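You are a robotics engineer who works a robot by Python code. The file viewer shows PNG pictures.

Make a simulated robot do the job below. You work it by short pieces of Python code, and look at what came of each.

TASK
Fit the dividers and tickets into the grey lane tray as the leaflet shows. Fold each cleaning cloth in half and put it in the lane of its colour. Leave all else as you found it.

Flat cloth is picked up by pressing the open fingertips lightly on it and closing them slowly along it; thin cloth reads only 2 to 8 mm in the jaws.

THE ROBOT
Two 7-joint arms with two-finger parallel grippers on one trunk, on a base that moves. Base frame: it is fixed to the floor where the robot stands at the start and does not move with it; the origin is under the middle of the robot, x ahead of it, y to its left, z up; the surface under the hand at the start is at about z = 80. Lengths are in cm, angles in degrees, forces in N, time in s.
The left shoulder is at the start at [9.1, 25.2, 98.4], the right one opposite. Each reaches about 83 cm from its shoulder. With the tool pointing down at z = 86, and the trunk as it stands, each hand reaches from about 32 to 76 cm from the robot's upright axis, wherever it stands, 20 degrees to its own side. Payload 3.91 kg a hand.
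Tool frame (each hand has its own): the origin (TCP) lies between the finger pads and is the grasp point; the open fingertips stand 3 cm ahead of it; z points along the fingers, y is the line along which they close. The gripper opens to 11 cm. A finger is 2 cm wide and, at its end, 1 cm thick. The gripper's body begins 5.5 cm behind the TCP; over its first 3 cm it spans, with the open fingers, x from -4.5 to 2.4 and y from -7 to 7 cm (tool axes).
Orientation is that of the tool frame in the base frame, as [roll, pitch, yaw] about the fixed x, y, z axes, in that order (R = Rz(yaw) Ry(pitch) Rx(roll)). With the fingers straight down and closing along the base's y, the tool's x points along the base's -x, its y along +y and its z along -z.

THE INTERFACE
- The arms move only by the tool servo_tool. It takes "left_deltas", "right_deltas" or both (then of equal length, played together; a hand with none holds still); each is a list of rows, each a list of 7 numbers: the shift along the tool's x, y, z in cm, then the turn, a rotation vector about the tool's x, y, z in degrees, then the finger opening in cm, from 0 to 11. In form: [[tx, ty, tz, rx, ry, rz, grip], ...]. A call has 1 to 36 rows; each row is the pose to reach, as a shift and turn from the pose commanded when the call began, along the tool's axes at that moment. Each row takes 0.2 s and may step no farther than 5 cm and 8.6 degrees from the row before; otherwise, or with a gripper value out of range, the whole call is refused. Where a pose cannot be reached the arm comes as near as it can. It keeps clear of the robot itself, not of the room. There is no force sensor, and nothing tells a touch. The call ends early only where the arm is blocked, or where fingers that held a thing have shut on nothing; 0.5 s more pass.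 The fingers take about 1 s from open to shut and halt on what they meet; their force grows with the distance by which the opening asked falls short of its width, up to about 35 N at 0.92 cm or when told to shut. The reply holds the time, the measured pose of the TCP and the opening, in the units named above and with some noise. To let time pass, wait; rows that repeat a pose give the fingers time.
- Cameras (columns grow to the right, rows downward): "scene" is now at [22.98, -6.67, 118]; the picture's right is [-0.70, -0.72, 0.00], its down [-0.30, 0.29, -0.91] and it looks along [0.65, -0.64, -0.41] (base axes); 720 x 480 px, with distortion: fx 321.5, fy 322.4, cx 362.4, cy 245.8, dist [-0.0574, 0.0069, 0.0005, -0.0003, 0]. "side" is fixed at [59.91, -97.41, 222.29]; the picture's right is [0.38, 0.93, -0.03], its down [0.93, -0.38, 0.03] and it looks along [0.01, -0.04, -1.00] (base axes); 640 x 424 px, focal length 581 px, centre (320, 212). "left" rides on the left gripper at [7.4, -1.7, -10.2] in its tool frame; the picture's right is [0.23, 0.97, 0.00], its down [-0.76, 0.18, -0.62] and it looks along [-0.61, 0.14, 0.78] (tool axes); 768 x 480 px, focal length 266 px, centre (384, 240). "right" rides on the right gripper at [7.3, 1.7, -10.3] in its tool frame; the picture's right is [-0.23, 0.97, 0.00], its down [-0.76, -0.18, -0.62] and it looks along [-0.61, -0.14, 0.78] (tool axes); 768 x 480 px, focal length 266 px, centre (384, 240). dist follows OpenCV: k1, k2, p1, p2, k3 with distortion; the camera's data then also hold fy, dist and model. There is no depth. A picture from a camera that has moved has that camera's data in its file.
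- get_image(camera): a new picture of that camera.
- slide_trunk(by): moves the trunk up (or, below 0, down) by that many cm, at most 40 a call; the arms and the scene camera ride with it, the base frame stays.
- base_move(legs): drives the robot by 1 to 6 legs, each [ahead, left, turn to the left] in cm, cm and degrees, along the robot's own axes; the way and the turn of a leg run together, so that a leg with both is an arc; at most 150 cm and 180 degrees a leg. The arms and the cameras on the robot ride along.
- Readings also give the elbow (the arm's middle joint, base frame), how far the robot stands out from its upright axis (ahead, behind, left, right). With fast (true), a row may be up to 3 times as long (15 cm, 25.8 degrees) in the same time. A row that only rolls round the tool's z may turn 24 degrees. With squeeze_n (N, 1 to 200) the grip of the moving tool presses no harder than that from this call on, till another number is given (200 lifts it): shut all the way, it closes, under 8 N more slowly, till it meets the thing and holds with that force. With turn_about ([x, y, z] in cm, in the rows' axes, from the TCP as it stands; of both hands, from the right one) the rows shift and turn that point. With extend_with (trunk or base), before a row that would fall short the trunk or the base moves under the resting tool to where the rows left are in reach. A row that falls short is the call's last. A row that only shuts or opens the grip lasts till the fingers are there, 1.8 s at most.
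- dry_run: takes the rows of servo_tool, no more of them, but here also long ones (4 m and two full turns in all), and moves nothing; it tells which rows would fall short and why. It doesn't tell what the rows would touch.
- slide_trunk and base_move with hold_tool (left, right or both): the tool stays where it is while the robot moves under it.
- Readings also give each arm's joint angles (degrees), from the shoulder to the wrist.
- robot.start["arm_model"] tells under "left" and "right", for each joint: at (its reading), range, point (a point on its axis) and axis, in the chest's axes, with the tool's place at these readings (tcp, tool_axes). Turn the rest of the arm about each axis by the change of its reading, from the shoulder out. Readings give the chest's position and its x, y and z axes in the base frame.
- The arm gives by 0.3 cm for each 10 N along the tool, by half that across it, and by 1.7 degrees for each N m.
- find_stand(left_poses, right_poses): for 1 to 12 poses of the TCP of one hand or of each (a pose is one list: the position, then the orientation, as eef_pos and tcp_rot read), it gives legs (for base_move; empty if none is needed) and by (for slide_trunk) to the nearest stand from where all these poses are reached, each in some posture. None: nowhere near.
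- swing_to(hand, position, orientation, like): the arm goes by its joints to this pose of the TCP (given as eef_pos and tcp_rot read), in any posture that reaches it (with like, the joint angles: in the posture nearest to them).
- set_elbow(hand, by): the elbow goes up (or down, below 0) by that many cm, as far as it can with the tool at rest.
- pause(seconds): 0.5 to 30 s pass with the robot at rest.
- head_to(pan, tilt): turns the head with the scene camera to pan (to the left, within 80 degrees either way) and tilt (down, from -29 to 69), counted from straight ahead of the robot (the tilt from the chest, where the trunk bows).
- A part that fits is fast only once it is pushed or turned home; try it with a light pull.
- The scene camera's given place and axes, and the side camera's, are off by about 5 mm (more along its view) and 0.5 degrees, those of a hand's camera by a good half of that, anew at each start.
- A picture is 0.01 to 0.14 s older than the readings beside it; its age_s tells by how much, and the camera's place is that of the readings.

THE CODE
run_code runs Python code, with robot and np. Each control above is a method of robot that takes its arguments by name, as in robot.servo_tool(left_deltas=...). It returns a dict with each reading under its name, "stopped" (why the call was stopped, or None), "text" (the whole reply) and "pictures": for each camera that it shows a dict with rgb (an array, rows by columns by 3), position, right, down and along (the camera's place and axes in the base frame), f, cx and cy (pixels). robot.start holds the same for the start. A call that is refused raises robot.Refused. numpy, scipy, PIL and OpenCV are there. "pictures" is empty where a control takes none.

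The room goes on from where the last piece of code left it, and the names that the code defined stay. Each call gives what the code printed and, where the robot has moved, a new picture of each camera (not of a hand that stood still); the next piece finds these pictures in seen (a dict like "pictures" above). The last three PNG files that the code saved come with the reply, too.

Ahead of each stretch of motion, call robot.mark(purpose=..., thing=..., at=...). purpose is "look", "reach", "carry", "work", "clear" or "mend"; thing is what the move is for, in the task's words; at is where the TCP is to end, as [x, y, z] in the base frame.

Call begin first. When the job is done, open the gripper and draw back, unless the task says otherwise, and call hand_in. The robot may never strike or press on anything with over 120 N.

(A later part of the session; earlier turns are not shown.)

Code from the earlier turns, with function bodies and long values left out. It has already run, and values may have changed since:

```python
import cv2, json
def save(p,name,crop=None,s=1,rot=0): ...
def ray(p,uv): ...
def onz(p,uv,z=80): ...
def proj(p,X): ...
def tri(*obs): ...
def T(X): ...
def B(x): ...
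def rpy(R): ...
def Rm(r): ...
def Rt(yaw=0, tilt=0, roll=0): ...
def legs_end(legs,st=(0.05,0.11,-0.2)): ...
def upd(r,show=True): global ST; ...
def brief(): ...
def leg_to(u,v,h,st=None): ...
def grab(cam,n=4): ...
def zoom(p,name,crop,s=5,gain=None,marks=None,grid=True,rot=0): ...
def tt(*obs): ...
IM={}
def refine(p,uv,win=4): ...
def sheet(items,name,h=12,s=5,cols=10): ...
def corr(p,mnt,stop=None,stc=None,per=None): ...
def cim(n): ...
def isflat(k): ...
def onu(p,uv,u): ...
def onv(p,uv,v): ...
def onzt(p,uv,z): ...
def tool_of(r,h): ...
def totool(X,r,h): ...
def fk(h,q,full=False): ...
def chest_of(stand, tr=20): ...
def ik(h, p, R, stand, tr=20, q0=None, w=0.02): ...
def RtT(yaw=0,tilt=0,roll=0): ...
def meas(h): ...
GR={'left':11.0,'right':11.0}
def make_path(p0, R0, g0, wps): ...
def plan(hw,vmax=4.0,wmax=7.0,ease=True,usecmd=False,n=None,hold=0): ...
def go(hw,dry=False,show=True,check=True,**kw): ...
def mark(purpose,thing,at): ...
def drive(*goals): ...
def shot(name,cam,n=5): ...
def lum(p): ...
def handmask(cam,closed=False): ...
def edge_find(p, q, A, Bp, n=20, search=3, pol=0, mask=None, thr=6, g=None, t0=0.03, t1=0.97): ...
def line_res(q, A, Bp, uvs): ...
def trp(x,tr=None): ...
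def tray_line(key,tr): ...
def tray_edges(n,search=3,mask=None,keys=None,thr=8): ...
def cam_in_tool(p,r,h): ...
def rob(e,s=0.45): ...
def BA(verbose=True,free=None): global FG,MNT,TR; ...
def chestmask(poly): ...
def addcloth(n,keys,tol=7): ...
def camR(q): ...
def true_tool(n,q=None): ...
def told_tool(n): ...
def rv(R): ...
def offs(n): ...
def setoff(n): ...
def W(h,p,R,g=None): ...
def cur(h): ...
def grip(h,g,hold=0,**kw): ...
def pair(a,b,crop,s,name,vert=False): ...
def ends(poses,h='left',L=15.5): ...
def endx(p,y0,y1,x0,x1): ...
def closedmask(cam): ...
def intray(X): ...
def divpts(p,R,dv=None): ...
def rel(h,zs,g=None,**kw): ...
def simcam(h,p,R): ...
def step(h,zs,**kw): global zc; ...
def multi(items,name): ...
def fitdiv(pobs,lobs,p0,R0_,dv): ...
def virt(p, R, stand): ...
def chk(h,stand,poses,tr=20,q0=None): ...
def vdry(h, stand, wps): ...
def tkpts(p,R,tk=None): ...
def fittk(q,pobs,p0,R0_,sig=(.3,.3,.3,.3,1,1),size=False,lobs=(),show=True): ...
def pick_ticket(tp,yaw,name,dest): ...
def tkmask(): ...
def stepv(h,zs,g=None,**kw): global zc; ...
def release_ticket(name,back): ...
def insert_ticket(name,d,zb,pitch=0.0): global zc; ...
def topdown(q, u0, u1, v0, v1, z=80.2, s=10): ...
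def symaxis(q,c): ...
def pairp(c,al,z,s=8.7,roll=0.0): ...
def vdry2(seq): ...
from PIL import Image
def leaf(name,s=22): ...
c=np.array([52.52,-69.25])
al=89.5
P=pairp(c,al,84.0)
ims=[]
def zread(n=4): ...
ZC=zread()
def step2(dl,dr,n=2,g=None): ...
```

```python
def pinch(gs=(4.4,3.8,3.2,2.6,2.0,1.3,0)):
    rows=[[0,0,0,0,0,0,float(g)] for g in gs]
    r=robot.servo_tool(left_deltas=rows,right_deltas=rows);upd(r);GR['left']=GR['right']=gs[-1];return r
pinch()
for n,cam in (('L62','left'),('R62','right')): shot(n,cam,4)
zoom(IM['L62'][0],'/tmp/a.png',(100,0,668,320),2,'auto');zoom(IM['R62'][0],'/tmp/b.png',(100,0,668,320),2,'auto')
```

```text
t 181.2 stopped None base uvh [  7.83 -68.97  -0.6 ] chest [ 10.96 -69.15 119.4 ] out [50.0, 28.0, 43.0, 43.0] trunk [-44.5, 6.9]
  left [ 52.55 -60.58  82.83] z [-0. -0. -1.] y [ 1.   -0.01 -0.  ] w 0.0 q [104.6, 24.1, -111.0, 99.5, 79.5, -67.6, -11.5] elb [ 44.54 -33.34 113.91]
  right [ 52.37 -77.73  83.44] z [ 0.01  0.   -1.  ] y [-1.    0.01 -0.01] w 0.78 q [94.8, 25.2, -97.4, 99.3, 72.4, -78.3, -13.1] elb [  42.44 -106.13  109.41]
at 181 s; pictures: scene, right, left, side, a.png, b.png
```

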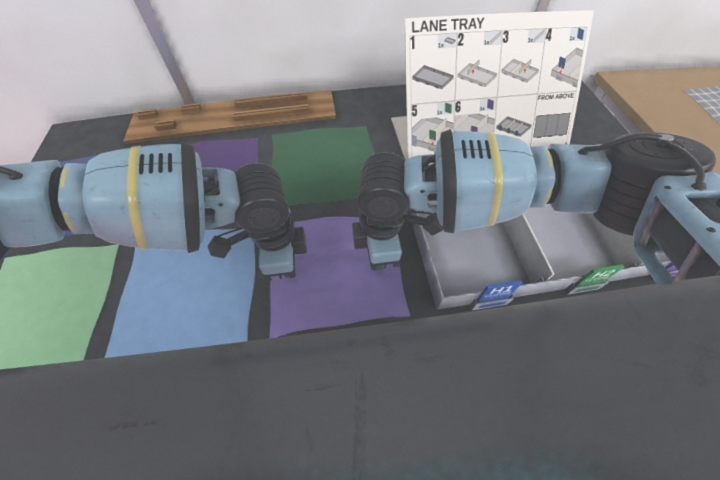

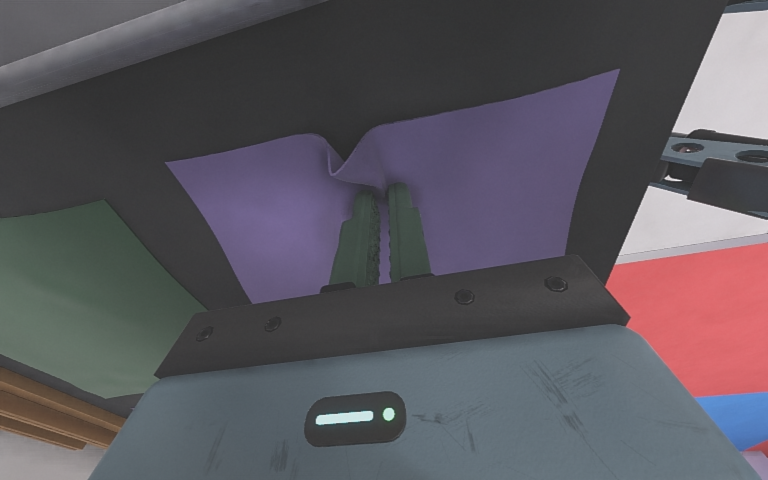

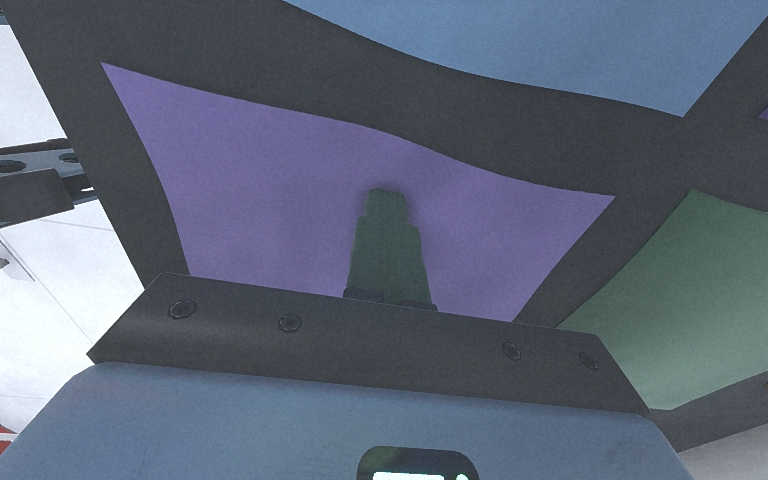

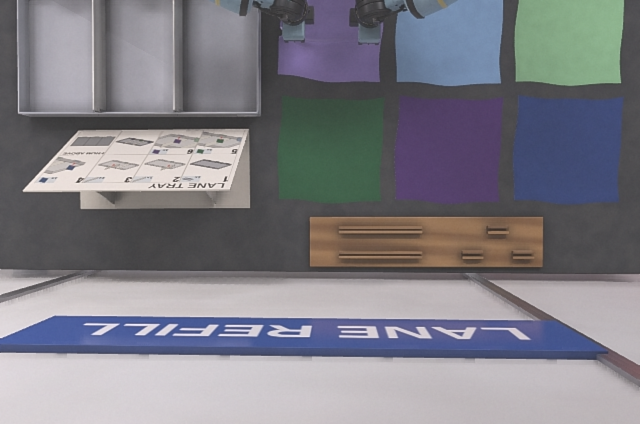

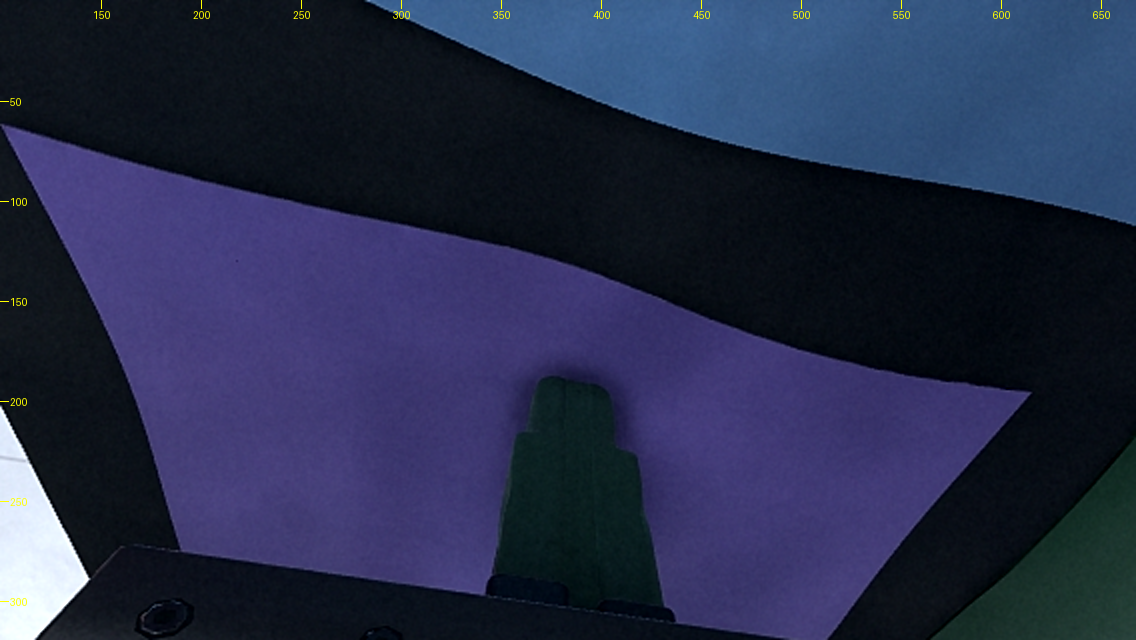

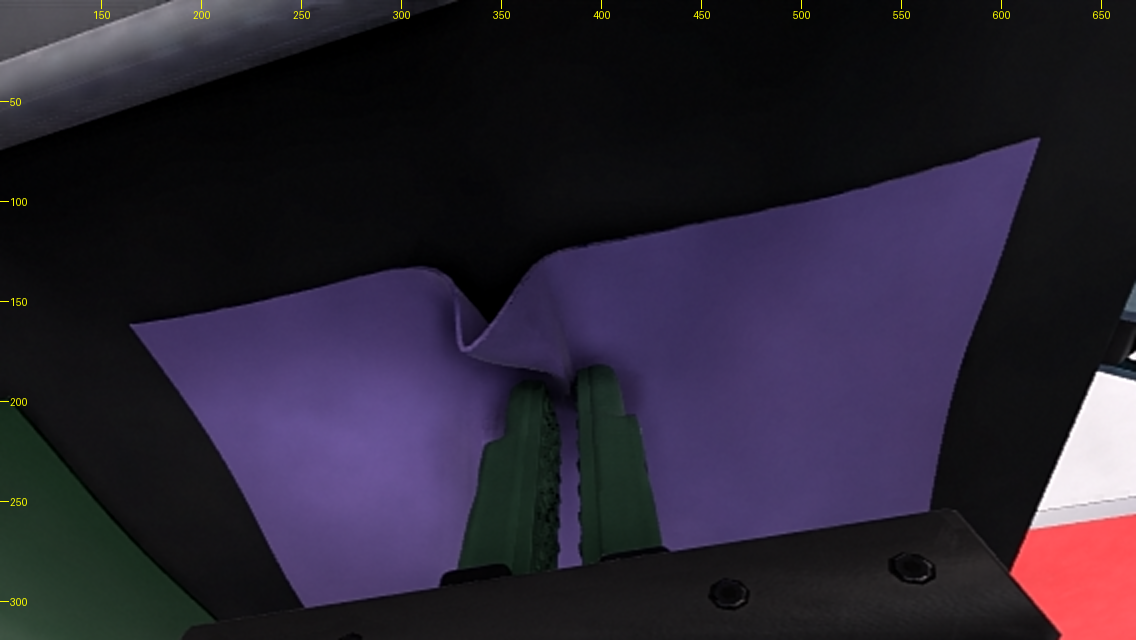

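```python
ims=[]
for n in ('L62','R62'):
    a,us,vs=topdown(cim(n),c[0]-16,c[0]+16,c[1]-16,c[1]+16,s=20);ims.append(a)
Image.fromarray(np.hstack(ims).astype(np.uint8)).save('/tmp/td.png')
qL=cim('L62');qR=cim('R62')
for nm,uv in (('NL',(101,62)),('FL',(615,196))): print(nm,onzt(qL,uv,80.1))
for nm,uv in (('FR',(165,162)),('NR',(619,68)),('b1',(312,133)),('b2',(372,127))): print(nm,onzt(qR,uv,80.7))
for z in (81,82,83,84): print(z,onzt(qR,(331,174),z))
zoom(IM['R62'][0],'/tmp/b.png',(290,110,440,260),6,'auto')
p=shot('S62','side',4);zoom(p,'/tmp/a.png',(260,0,400,100),7,'auto')
```

```text
NL [ 40.38 -56.56  80.1 ]
FL [ 64.41 -57.42  80.1 ]
FR [ 62.8  -82.65  80.7 ]
NR [ 41.07 -81.67  80.7 ]
b1 [ 54.74 -82.22  80.7 ]
b2 [ 51.82 -81.81  80.7 ]
81 [ 54.5  -80.12  81.  ]
82 [ 54.18 -80.52  82.  ]
83 [ 53.86 -80.91  83.  ]
84 [ 53.54 -81.31  84.  ]
at 181 s; pictures: td.png, b.png, a.png
```

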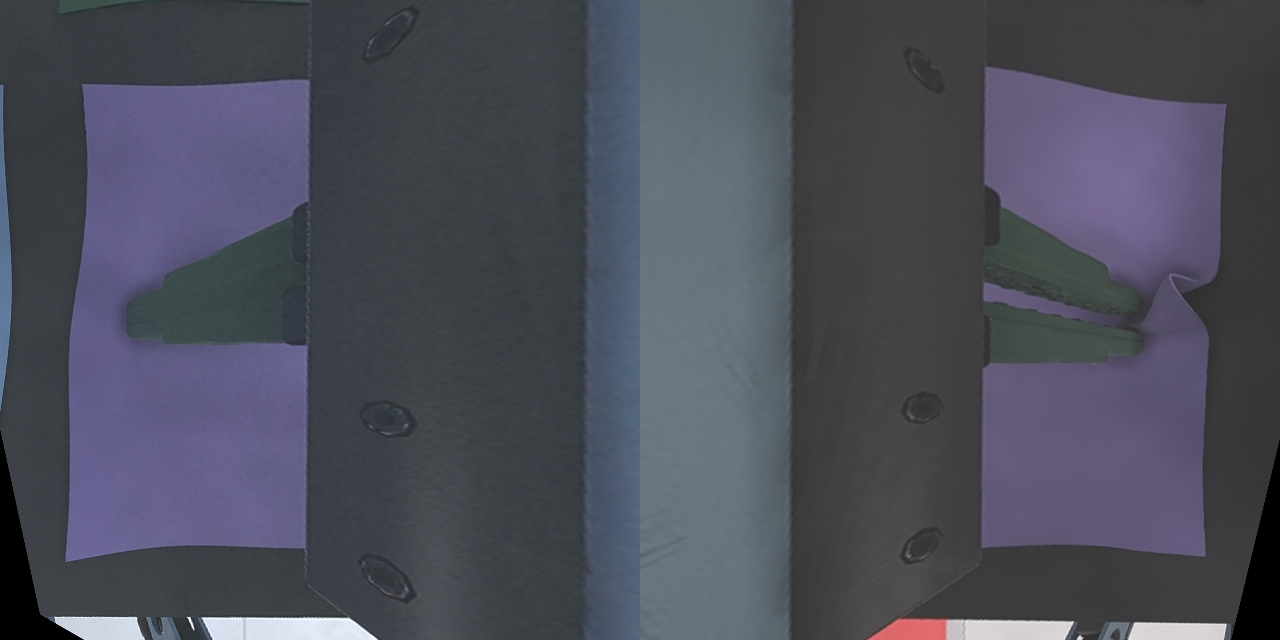

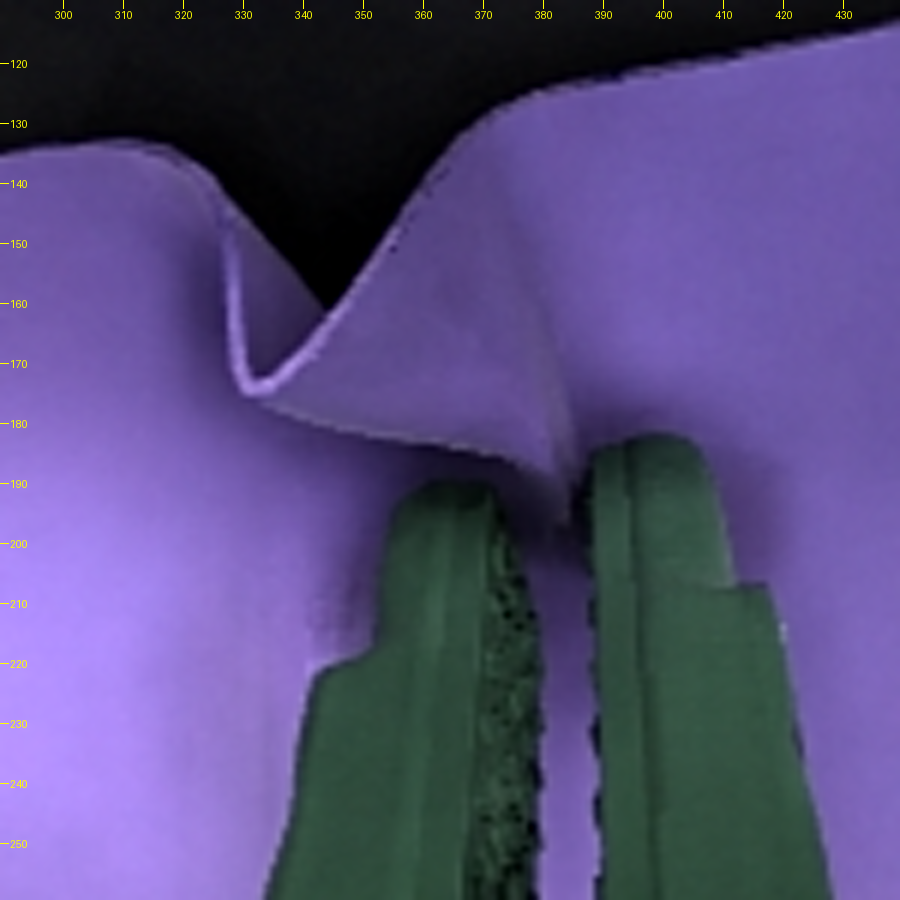

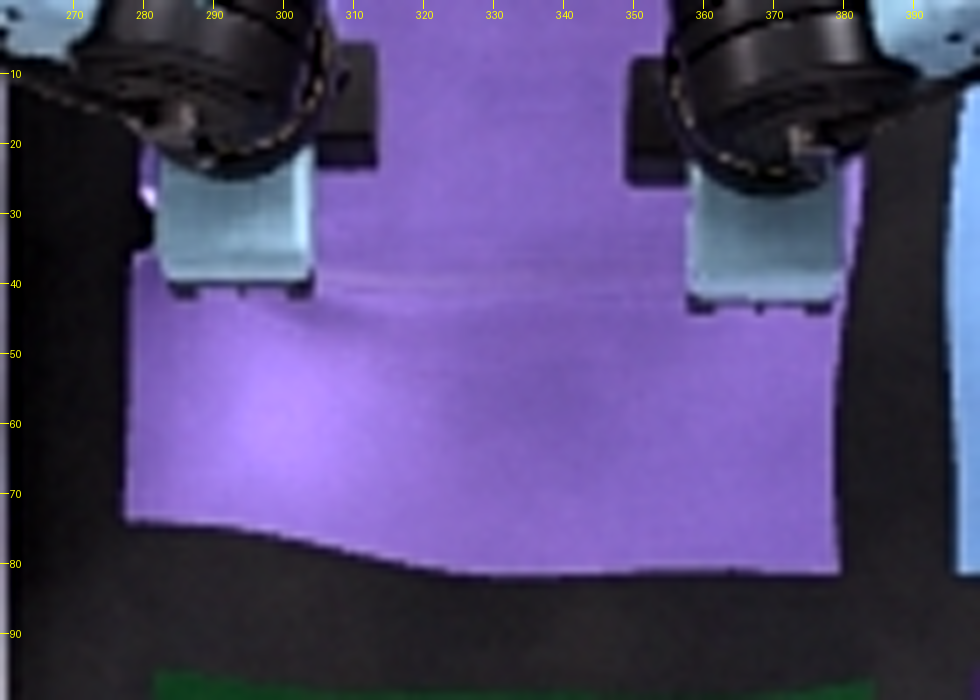

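```python
mark('mend','light purple cleaning cloth',[52.5,-59.85,82.9])
ZK={'left':82.85,'right':83.43}
c=np.array([52.45,-69.35]);P=pairp(c,89.5,0,s=9.5)
rows={}
for h in ('left','right'):
    p,R=meas(h);rows[h+'_deltas']=[]
    d=P[h][0]-p;d[2]=0
    for f,up,g in ((0,0.5,1.5),(0,1.1,3.2),(0.4,1.5,5.2),(0.8,1.5,7.2),(1,1.5,8.6)):
        rows[h+'_deltas'].append([float(x) for x in R.T@(d*f+[0,0,up])]+[0,0,0,g])
    GR[h]=8.6;ZC[h]+=1.5
r=robot.servo_tool(**rows);upd(r);print(ZC)
def tdpair(k,c,zl=80.05,zr=80.6,s=20):
    ims=[]
    for n,cam,z in (('L%d'%k,'left',zl),('R%d'%k,'right',zr)):
        shot(n,cam,4);a,us,vs=topdown(cim(n),c[0]-16,c[0]+16,c[1]-16,c[1]+16,z=z,s=s);a=np.ascontiguousarray(a.astype(np.uint8))
        for d in (-12.5,0,12.5):
            y=int((16-d)*s);cv2.line(a,(0,y),(a.shape[1],y),(255,255,0),1);cv2.line(a,(y,0),(y,a.shape[0]),(255,255,0),1)
        ims.append(a)
    Image.fromarray(np.hstack(ims)).save('/tmp/td.png')
tdpair(63,c)
```

```text
t 182.6 stopped None base uvh [  7.83 -68.97  -0.6 ] chest [ 11.03 -69.12 119.45] out [50.0, 28.0, 44.0, 44.0] trunk [-44.5, 6.9]
  left [ 52.63 -59.81  84.08] z [-0. -0. -1.] y [ 1.   -0.01 -0.  ] w 8.59 q [105.7, 25.8, -110.4, 101.2, 80.2, -68.6, -11.9] elb [ 44.24 -32.38 114.71]
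  right [ 52.36 -78.97  84.73] z [ 0.    0.01 -1.  ] y [-1.    0.01  0.  ] w 8.61 q [96.5, 27.5, -97.5, 101.5, 74.1, -78.5, -13.8] elb [  42.12 -107.46  110.5 ]
{'left': np.float64(84.03), 'right': np.float64(84.63000000000001)}
at 183 s; pictures: scene, right, left, side, td.png
```

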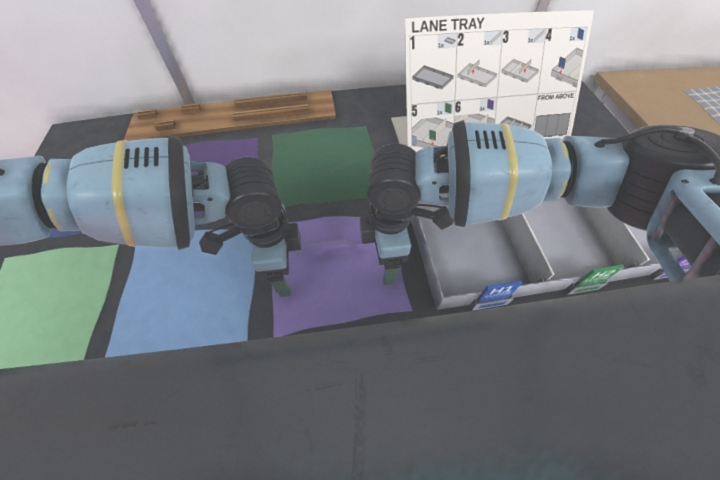

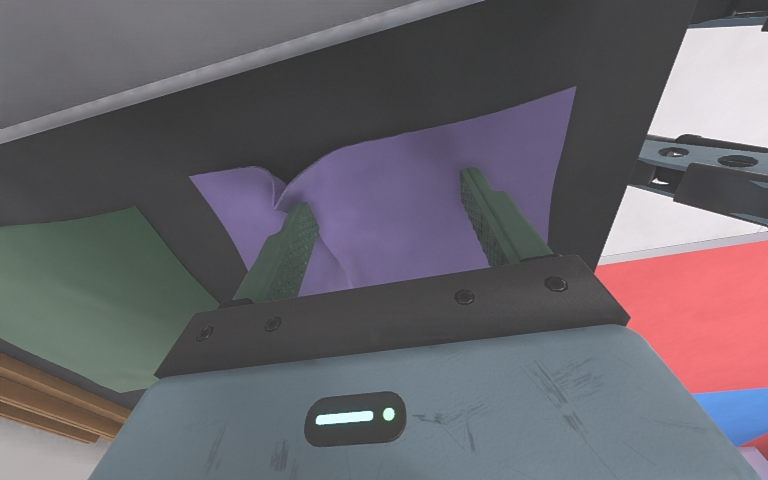

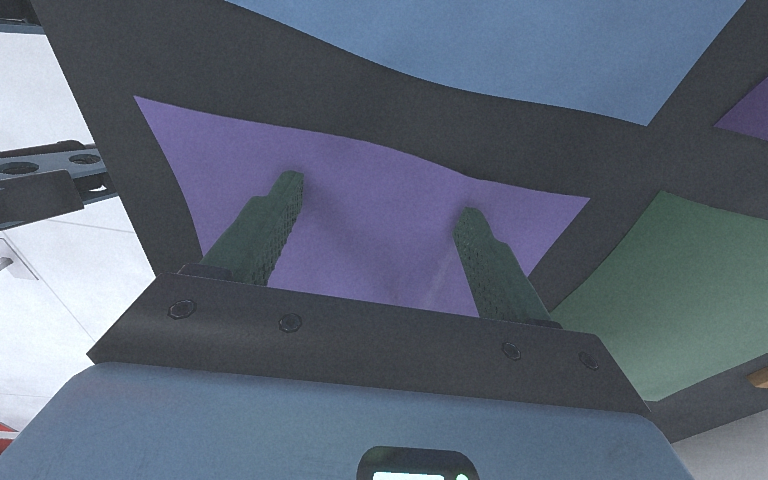

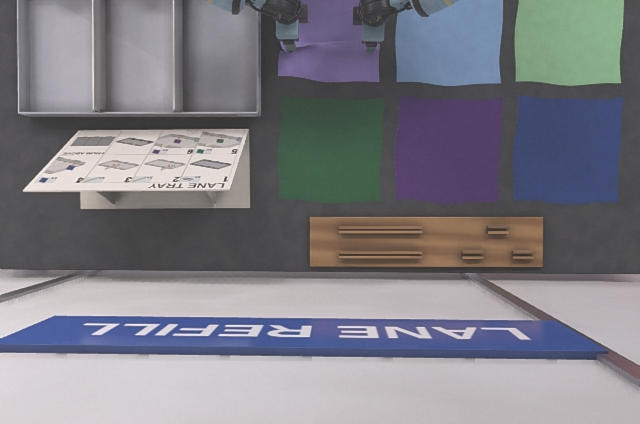

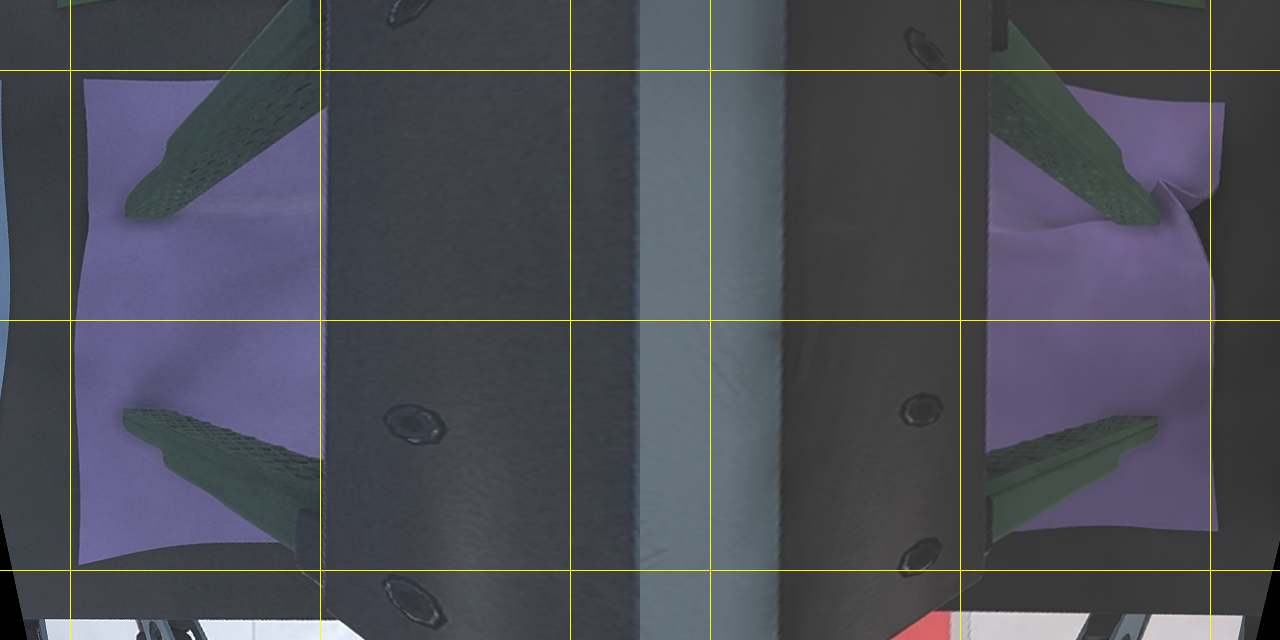

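```python
zoom(IM['R63'][0],'/tmp/b.png',(170,120,400,310),4,'auto')
p=shot('S63','side',5);zoom(p,'/tmp/a.png',(260,0,400,100),7,'auto')
p=shot('C63','scene',5);zoom(p,'/tmp/c.png',(250,200,430,345),5,'auto')
```

```text
at 183 s; pictures: b.png, a.png, c.png
```

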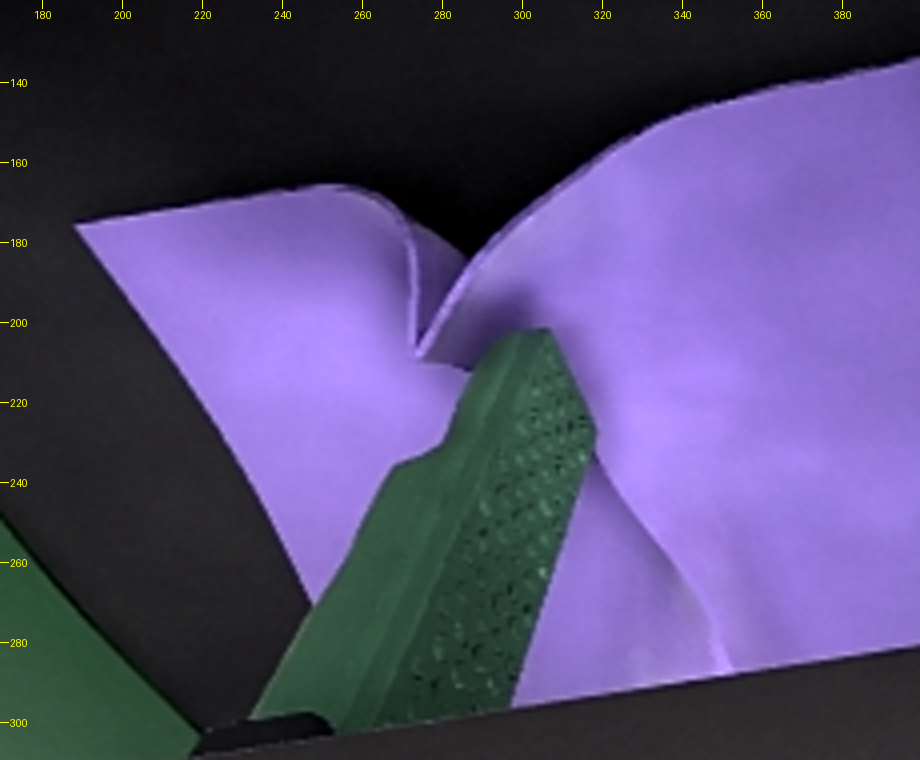

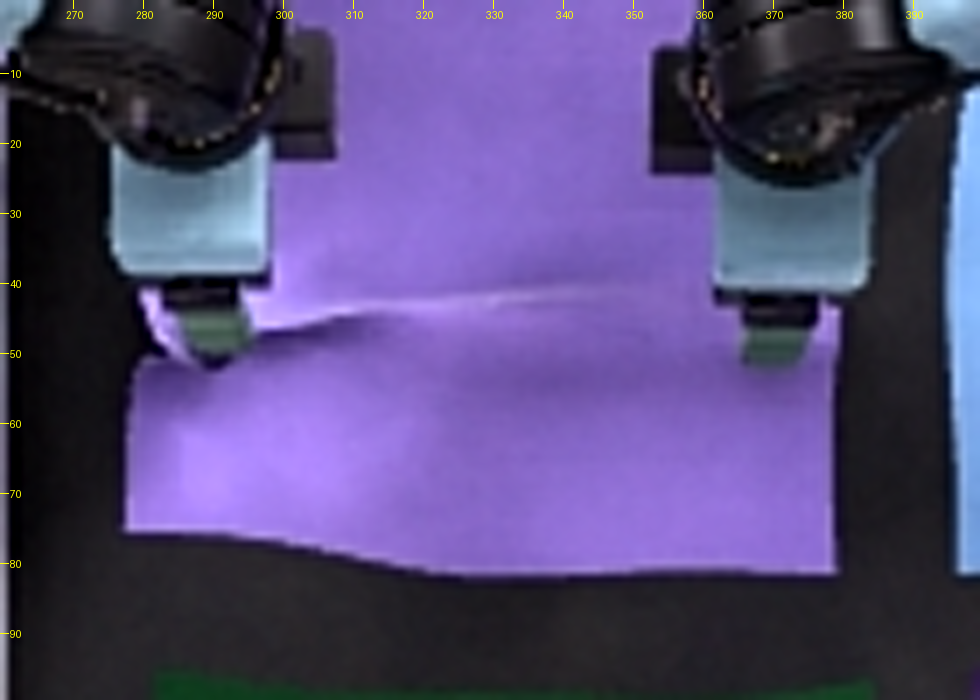

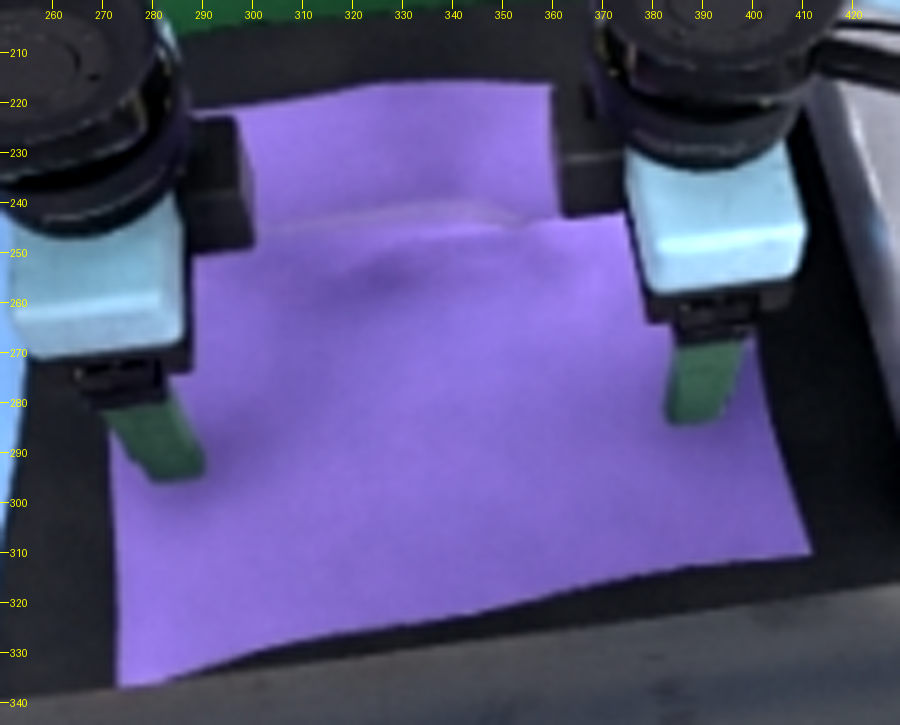

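```python
def rel(moves,**kw):
    # moves: {hand:[(d_table(3), grip),...]} relative to the commanded pose
    rows={}
    for h,m in moves.items():
        p,R=meas(h);rows[h+'_deltas']=[[float(x) for x in R.T@np.array(d,float)]+[0,0,0,float(g)] for d,g in m];GR[h]=float(m[-1][1]);ZC[h]+=m[-1][0][2]
    r=robot.servo_tool(**rows,**kw);upd(r,False)
    for h in moves:
        p,R=meas(h);print(h,f't {r["clock"]} cmd {ZC[h]:.2f} meas {p[2]:.2f} give {p[2]-ZC[h]:.2f}',p[:2],'w',r[h+'_width'],r['stopped'])
    return r
mark('mend','light purple cleaning cloth',[56.5,-78.9,83.3])
ZC['right']=84.73;ZC['left']=84.08
rel({'right':[((0,0,1.0),8.6),((0.8,0,1.8),8.0),((2.6,0,2.0),7.3),((3.9,0,1.4),7.0),((4.2,0,0.2),7.0),((4.2,0,-0.9),7.0),((4.2,0,-1.5),7.0)]})
tdpair(64,c)
```

```text
right t 184.3 cmd 83.23 meas 83.51 give 0.28 [ 56.56 -78.96] w 6.99 None
at 184 s; pictures: scene, right, side, td.png
```

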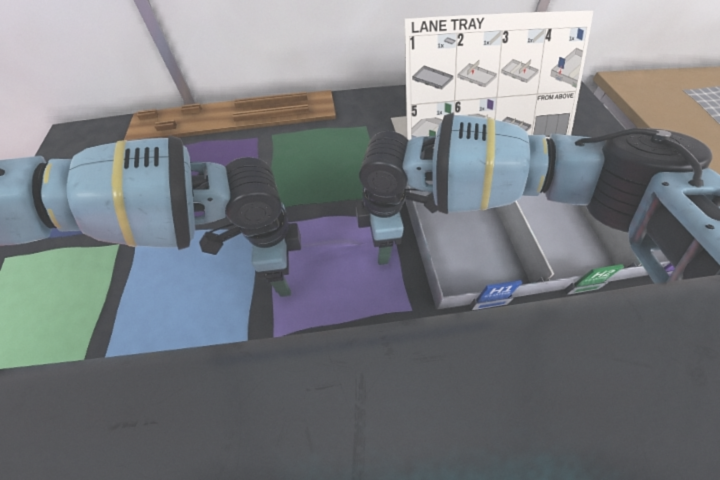

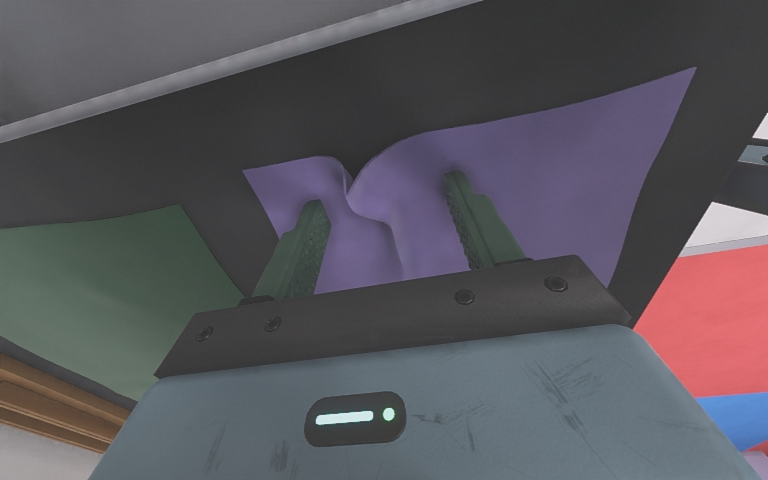

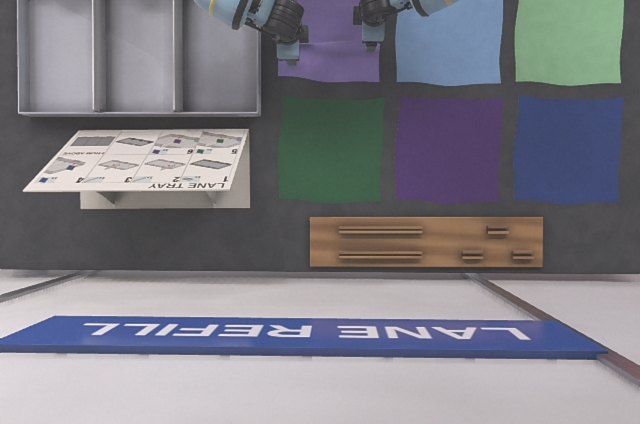

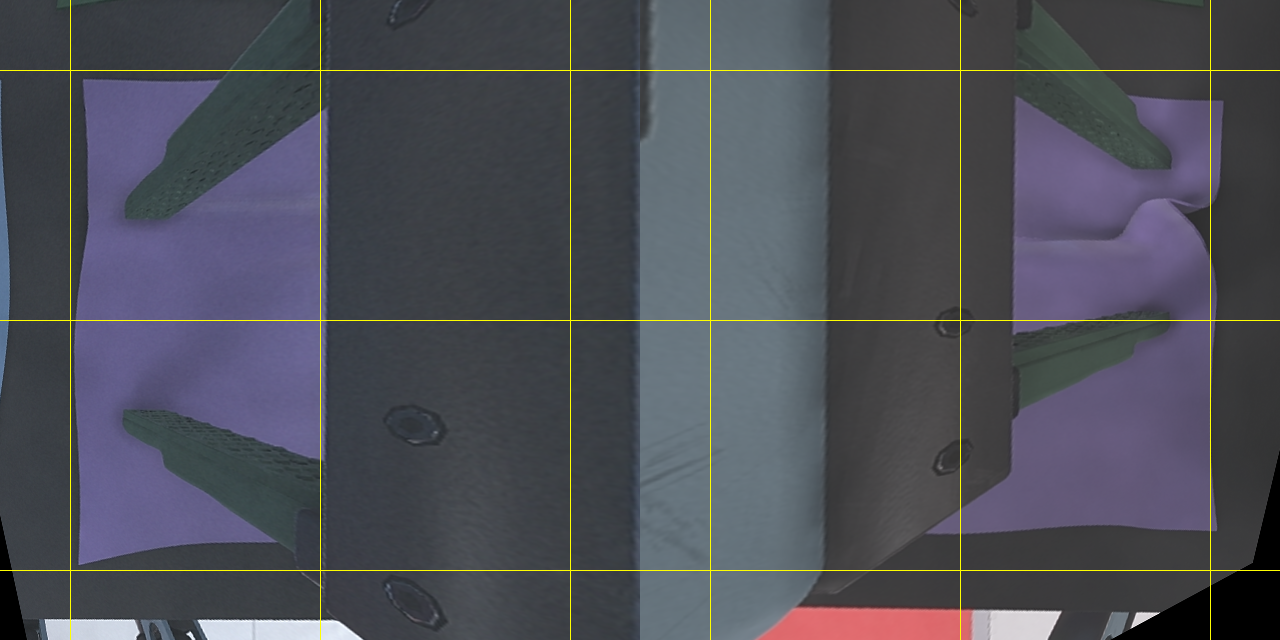

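```python
rel({'right':[((-0.03*i,0,0.0),7+3.4*i/6) for i in range(1,7)]})
tdpair(65,c)
```

```text
right t 186.9 cmd 83.23 meas 83.51 give 0.28 [ 56.6  -78.95] w 10.29 None
at 187 s; pictures: scene, right, side, td.png
```

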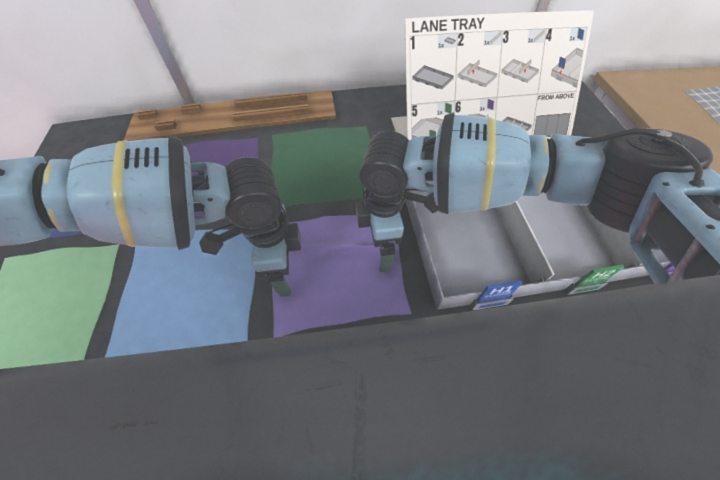

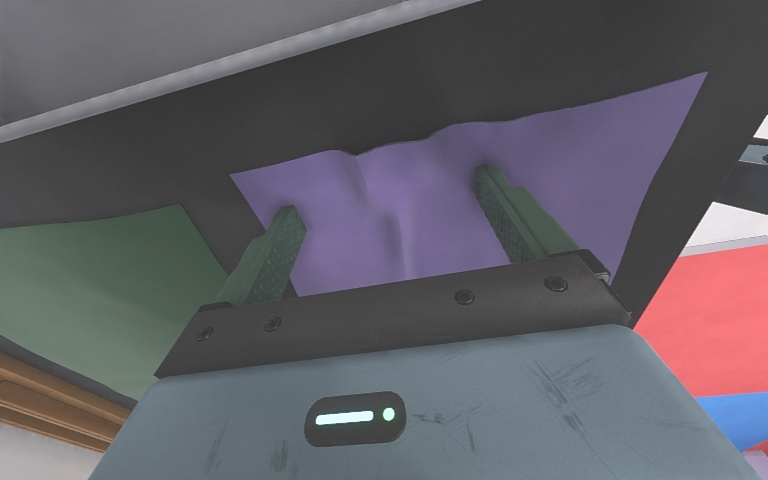

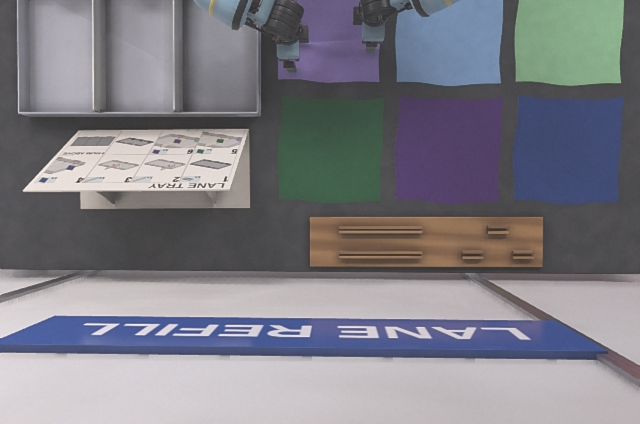

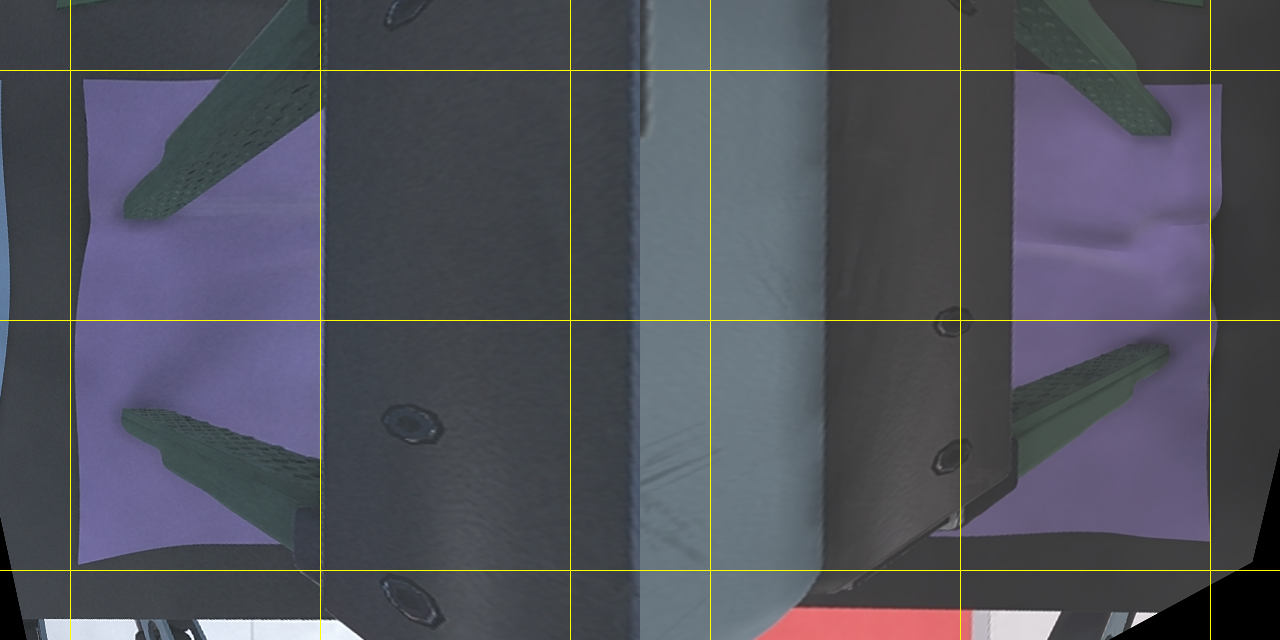

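```python
mark('reach','light purple cleaning cloth',[53.0,-78.9,83.3])
L=[((0,0,0),8.6),((0,0,0),8.7),((0,0,0),9.0),((0,0,0),9.0),((0,0,-0.3),9.0),((0,0,-0.8),9.0),((0,0,-1.2),9.0),((0,0,-1.4),9.0)]
Rr=[((0,0,1.0),10.4),((-0.2,0,1.9),10.4),((-1.4,0,2.1),9.8),((-2.8,0,1.9),9.0),((-3.4,0,1.3),9.0),((-3.4,0,0.7),9.0),((-3.4,0,0.3),9.0),((-3.4,0,0.08),9.0)]
rel({'left':L,'right':Rr})
tdpair(66,c)
```

```text
left t 188.7 cmd 82.68 meas 82.87 give 0.19 [ 52.62 -59.79] w 8.99 None
right t 188.7 cmd 83.31 meas 83.46 give 0.15 [ 52.97 -79.  ] w 9.03 None
at 189 s; pictures: scene, right, left, side, td.png
```

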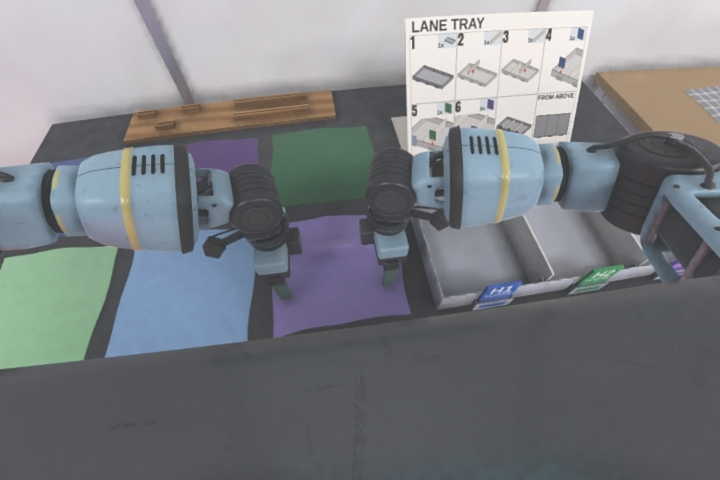

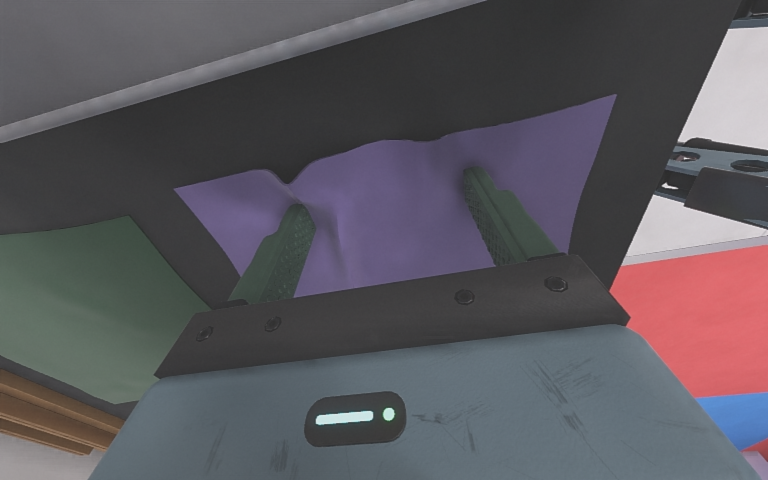

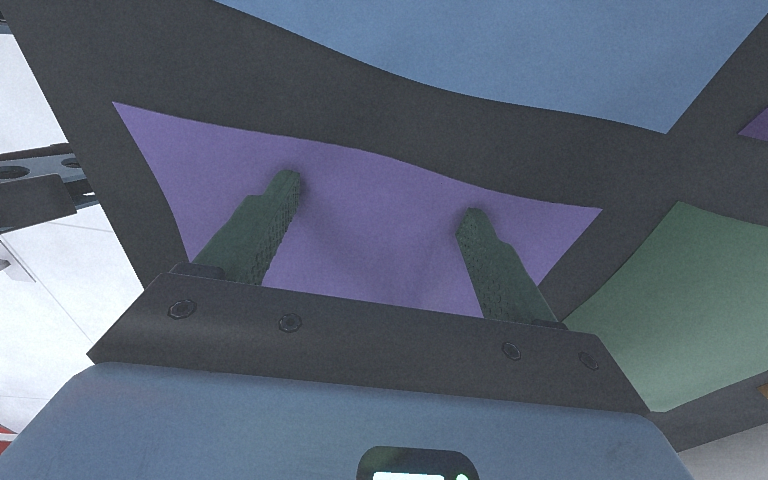

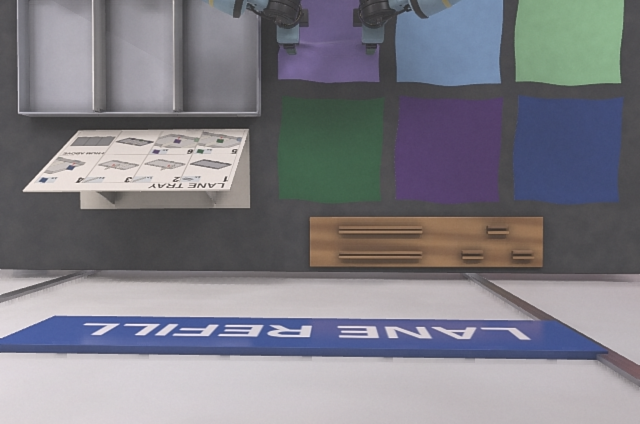

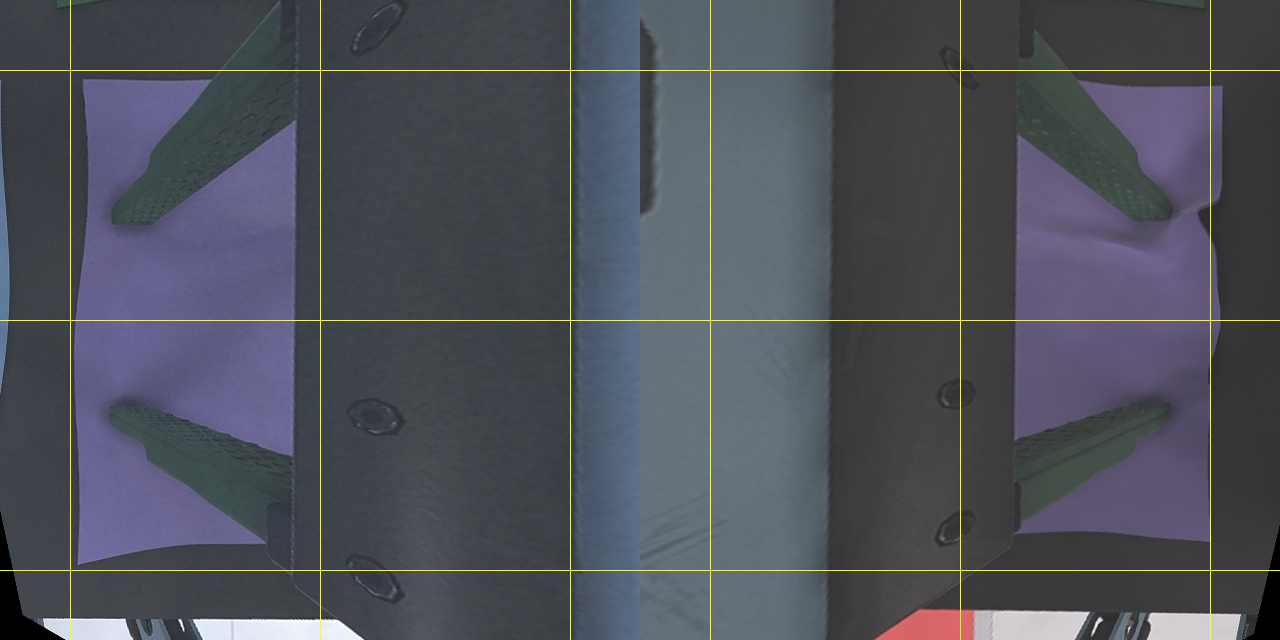

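```python
mark('work','light purple cleaning cloth',[52.8,-69.35,83.0])
m=[((0,0,0),9-0.6*i) for i in range(1,9)]
rel({'left':m,'right':m})
tdpair(67,c)
```

```text
left t 192.1 cmd 82.68 meas 82.85 give 0.17 [ 52.55 -59.88] w 4.24 None
right t 192.1 cmd 83.31 meas 83.46 give 0.15 [ 53.   -78.91] w 4.2 None
at 192 s; pictures: scene, right, left, side, td.png
```

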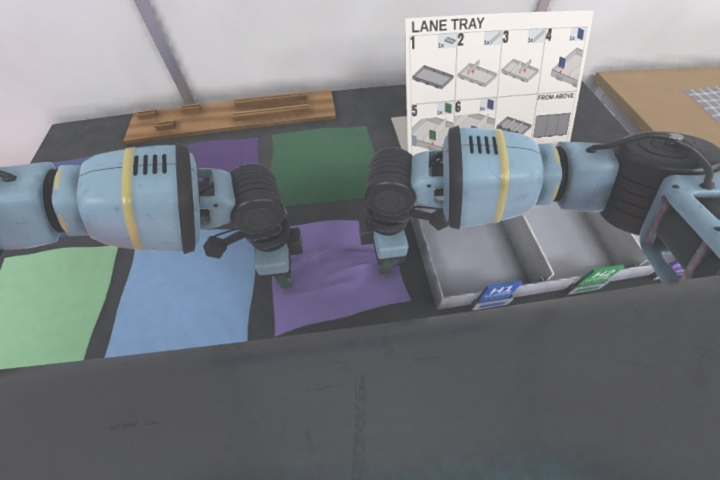

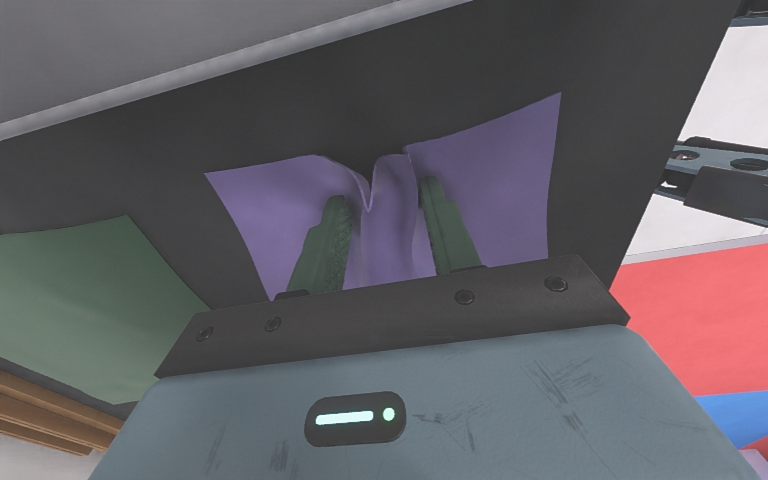

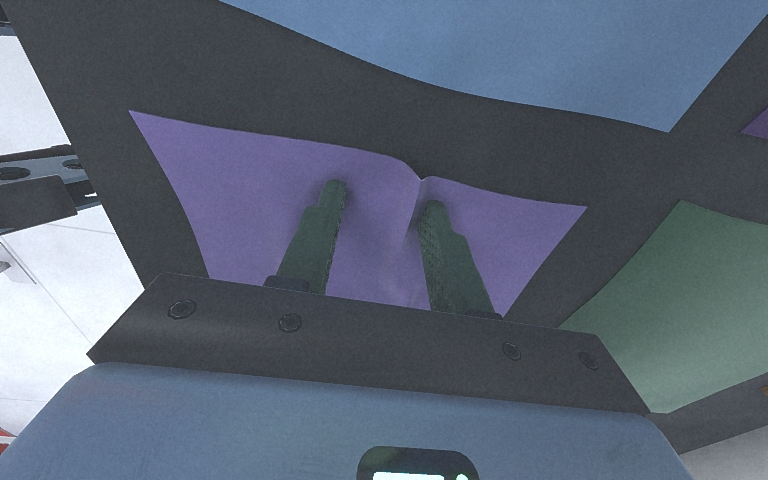

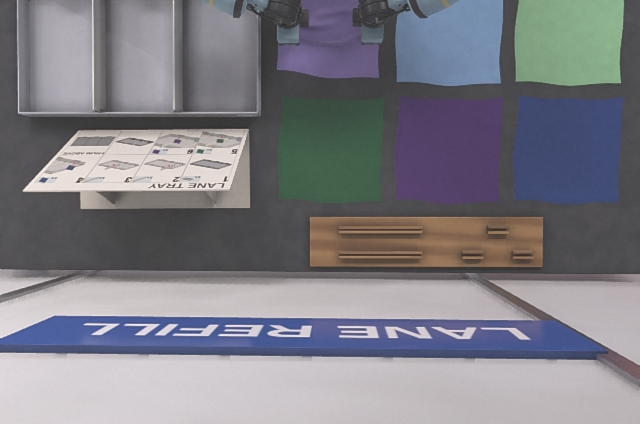

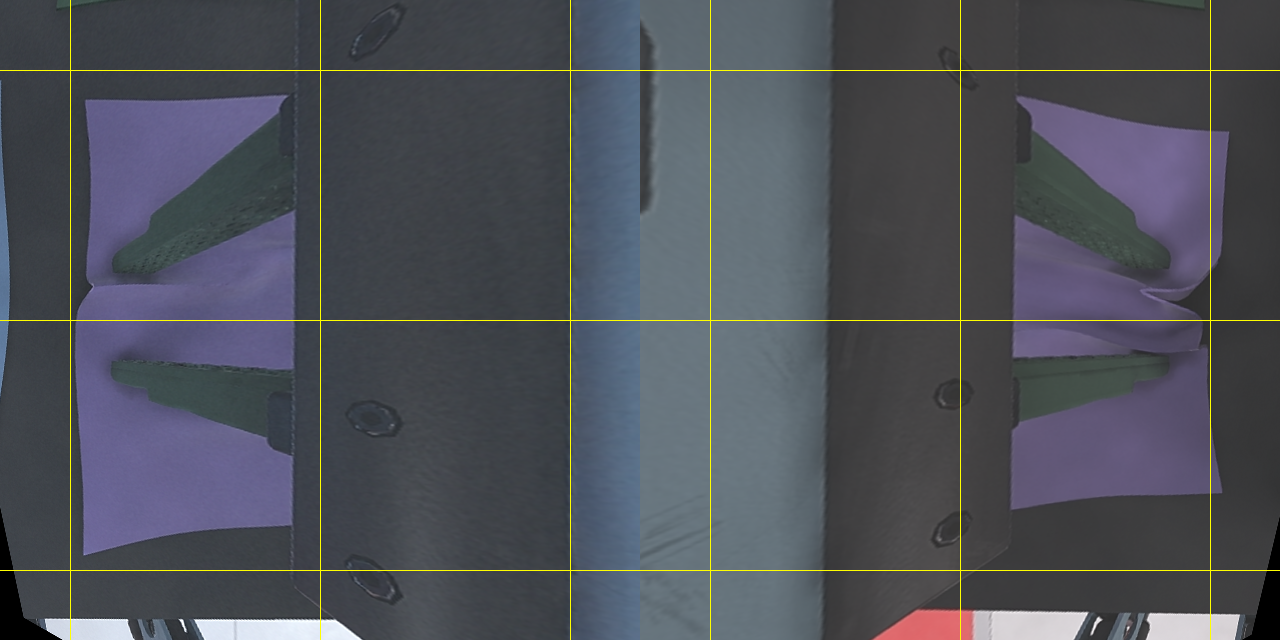

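```python
rel({'left':[((0,0,0.1),4.2),((0,0,0.1),3.6),((0,0,0.1),3.0),((0,0,0.1),2.4)],'right':[((0,0,0),4.2),((0,0,0),3.6),((0,0,0),3.0),((0,0,0),2.4)]})
tdpair(68,c)
```

```text
left t 193.7 cmd 82.78 meas 82.86 give 0.08 [ 52.58 -59.84] w 2.39 None
right t 193.7 cmd 83.31 meas 83.46 give 0.15 [ 52.98 -78.9 ] w 2.42 None
at 194 s; pictures: scene, right, left, side, td.png
```

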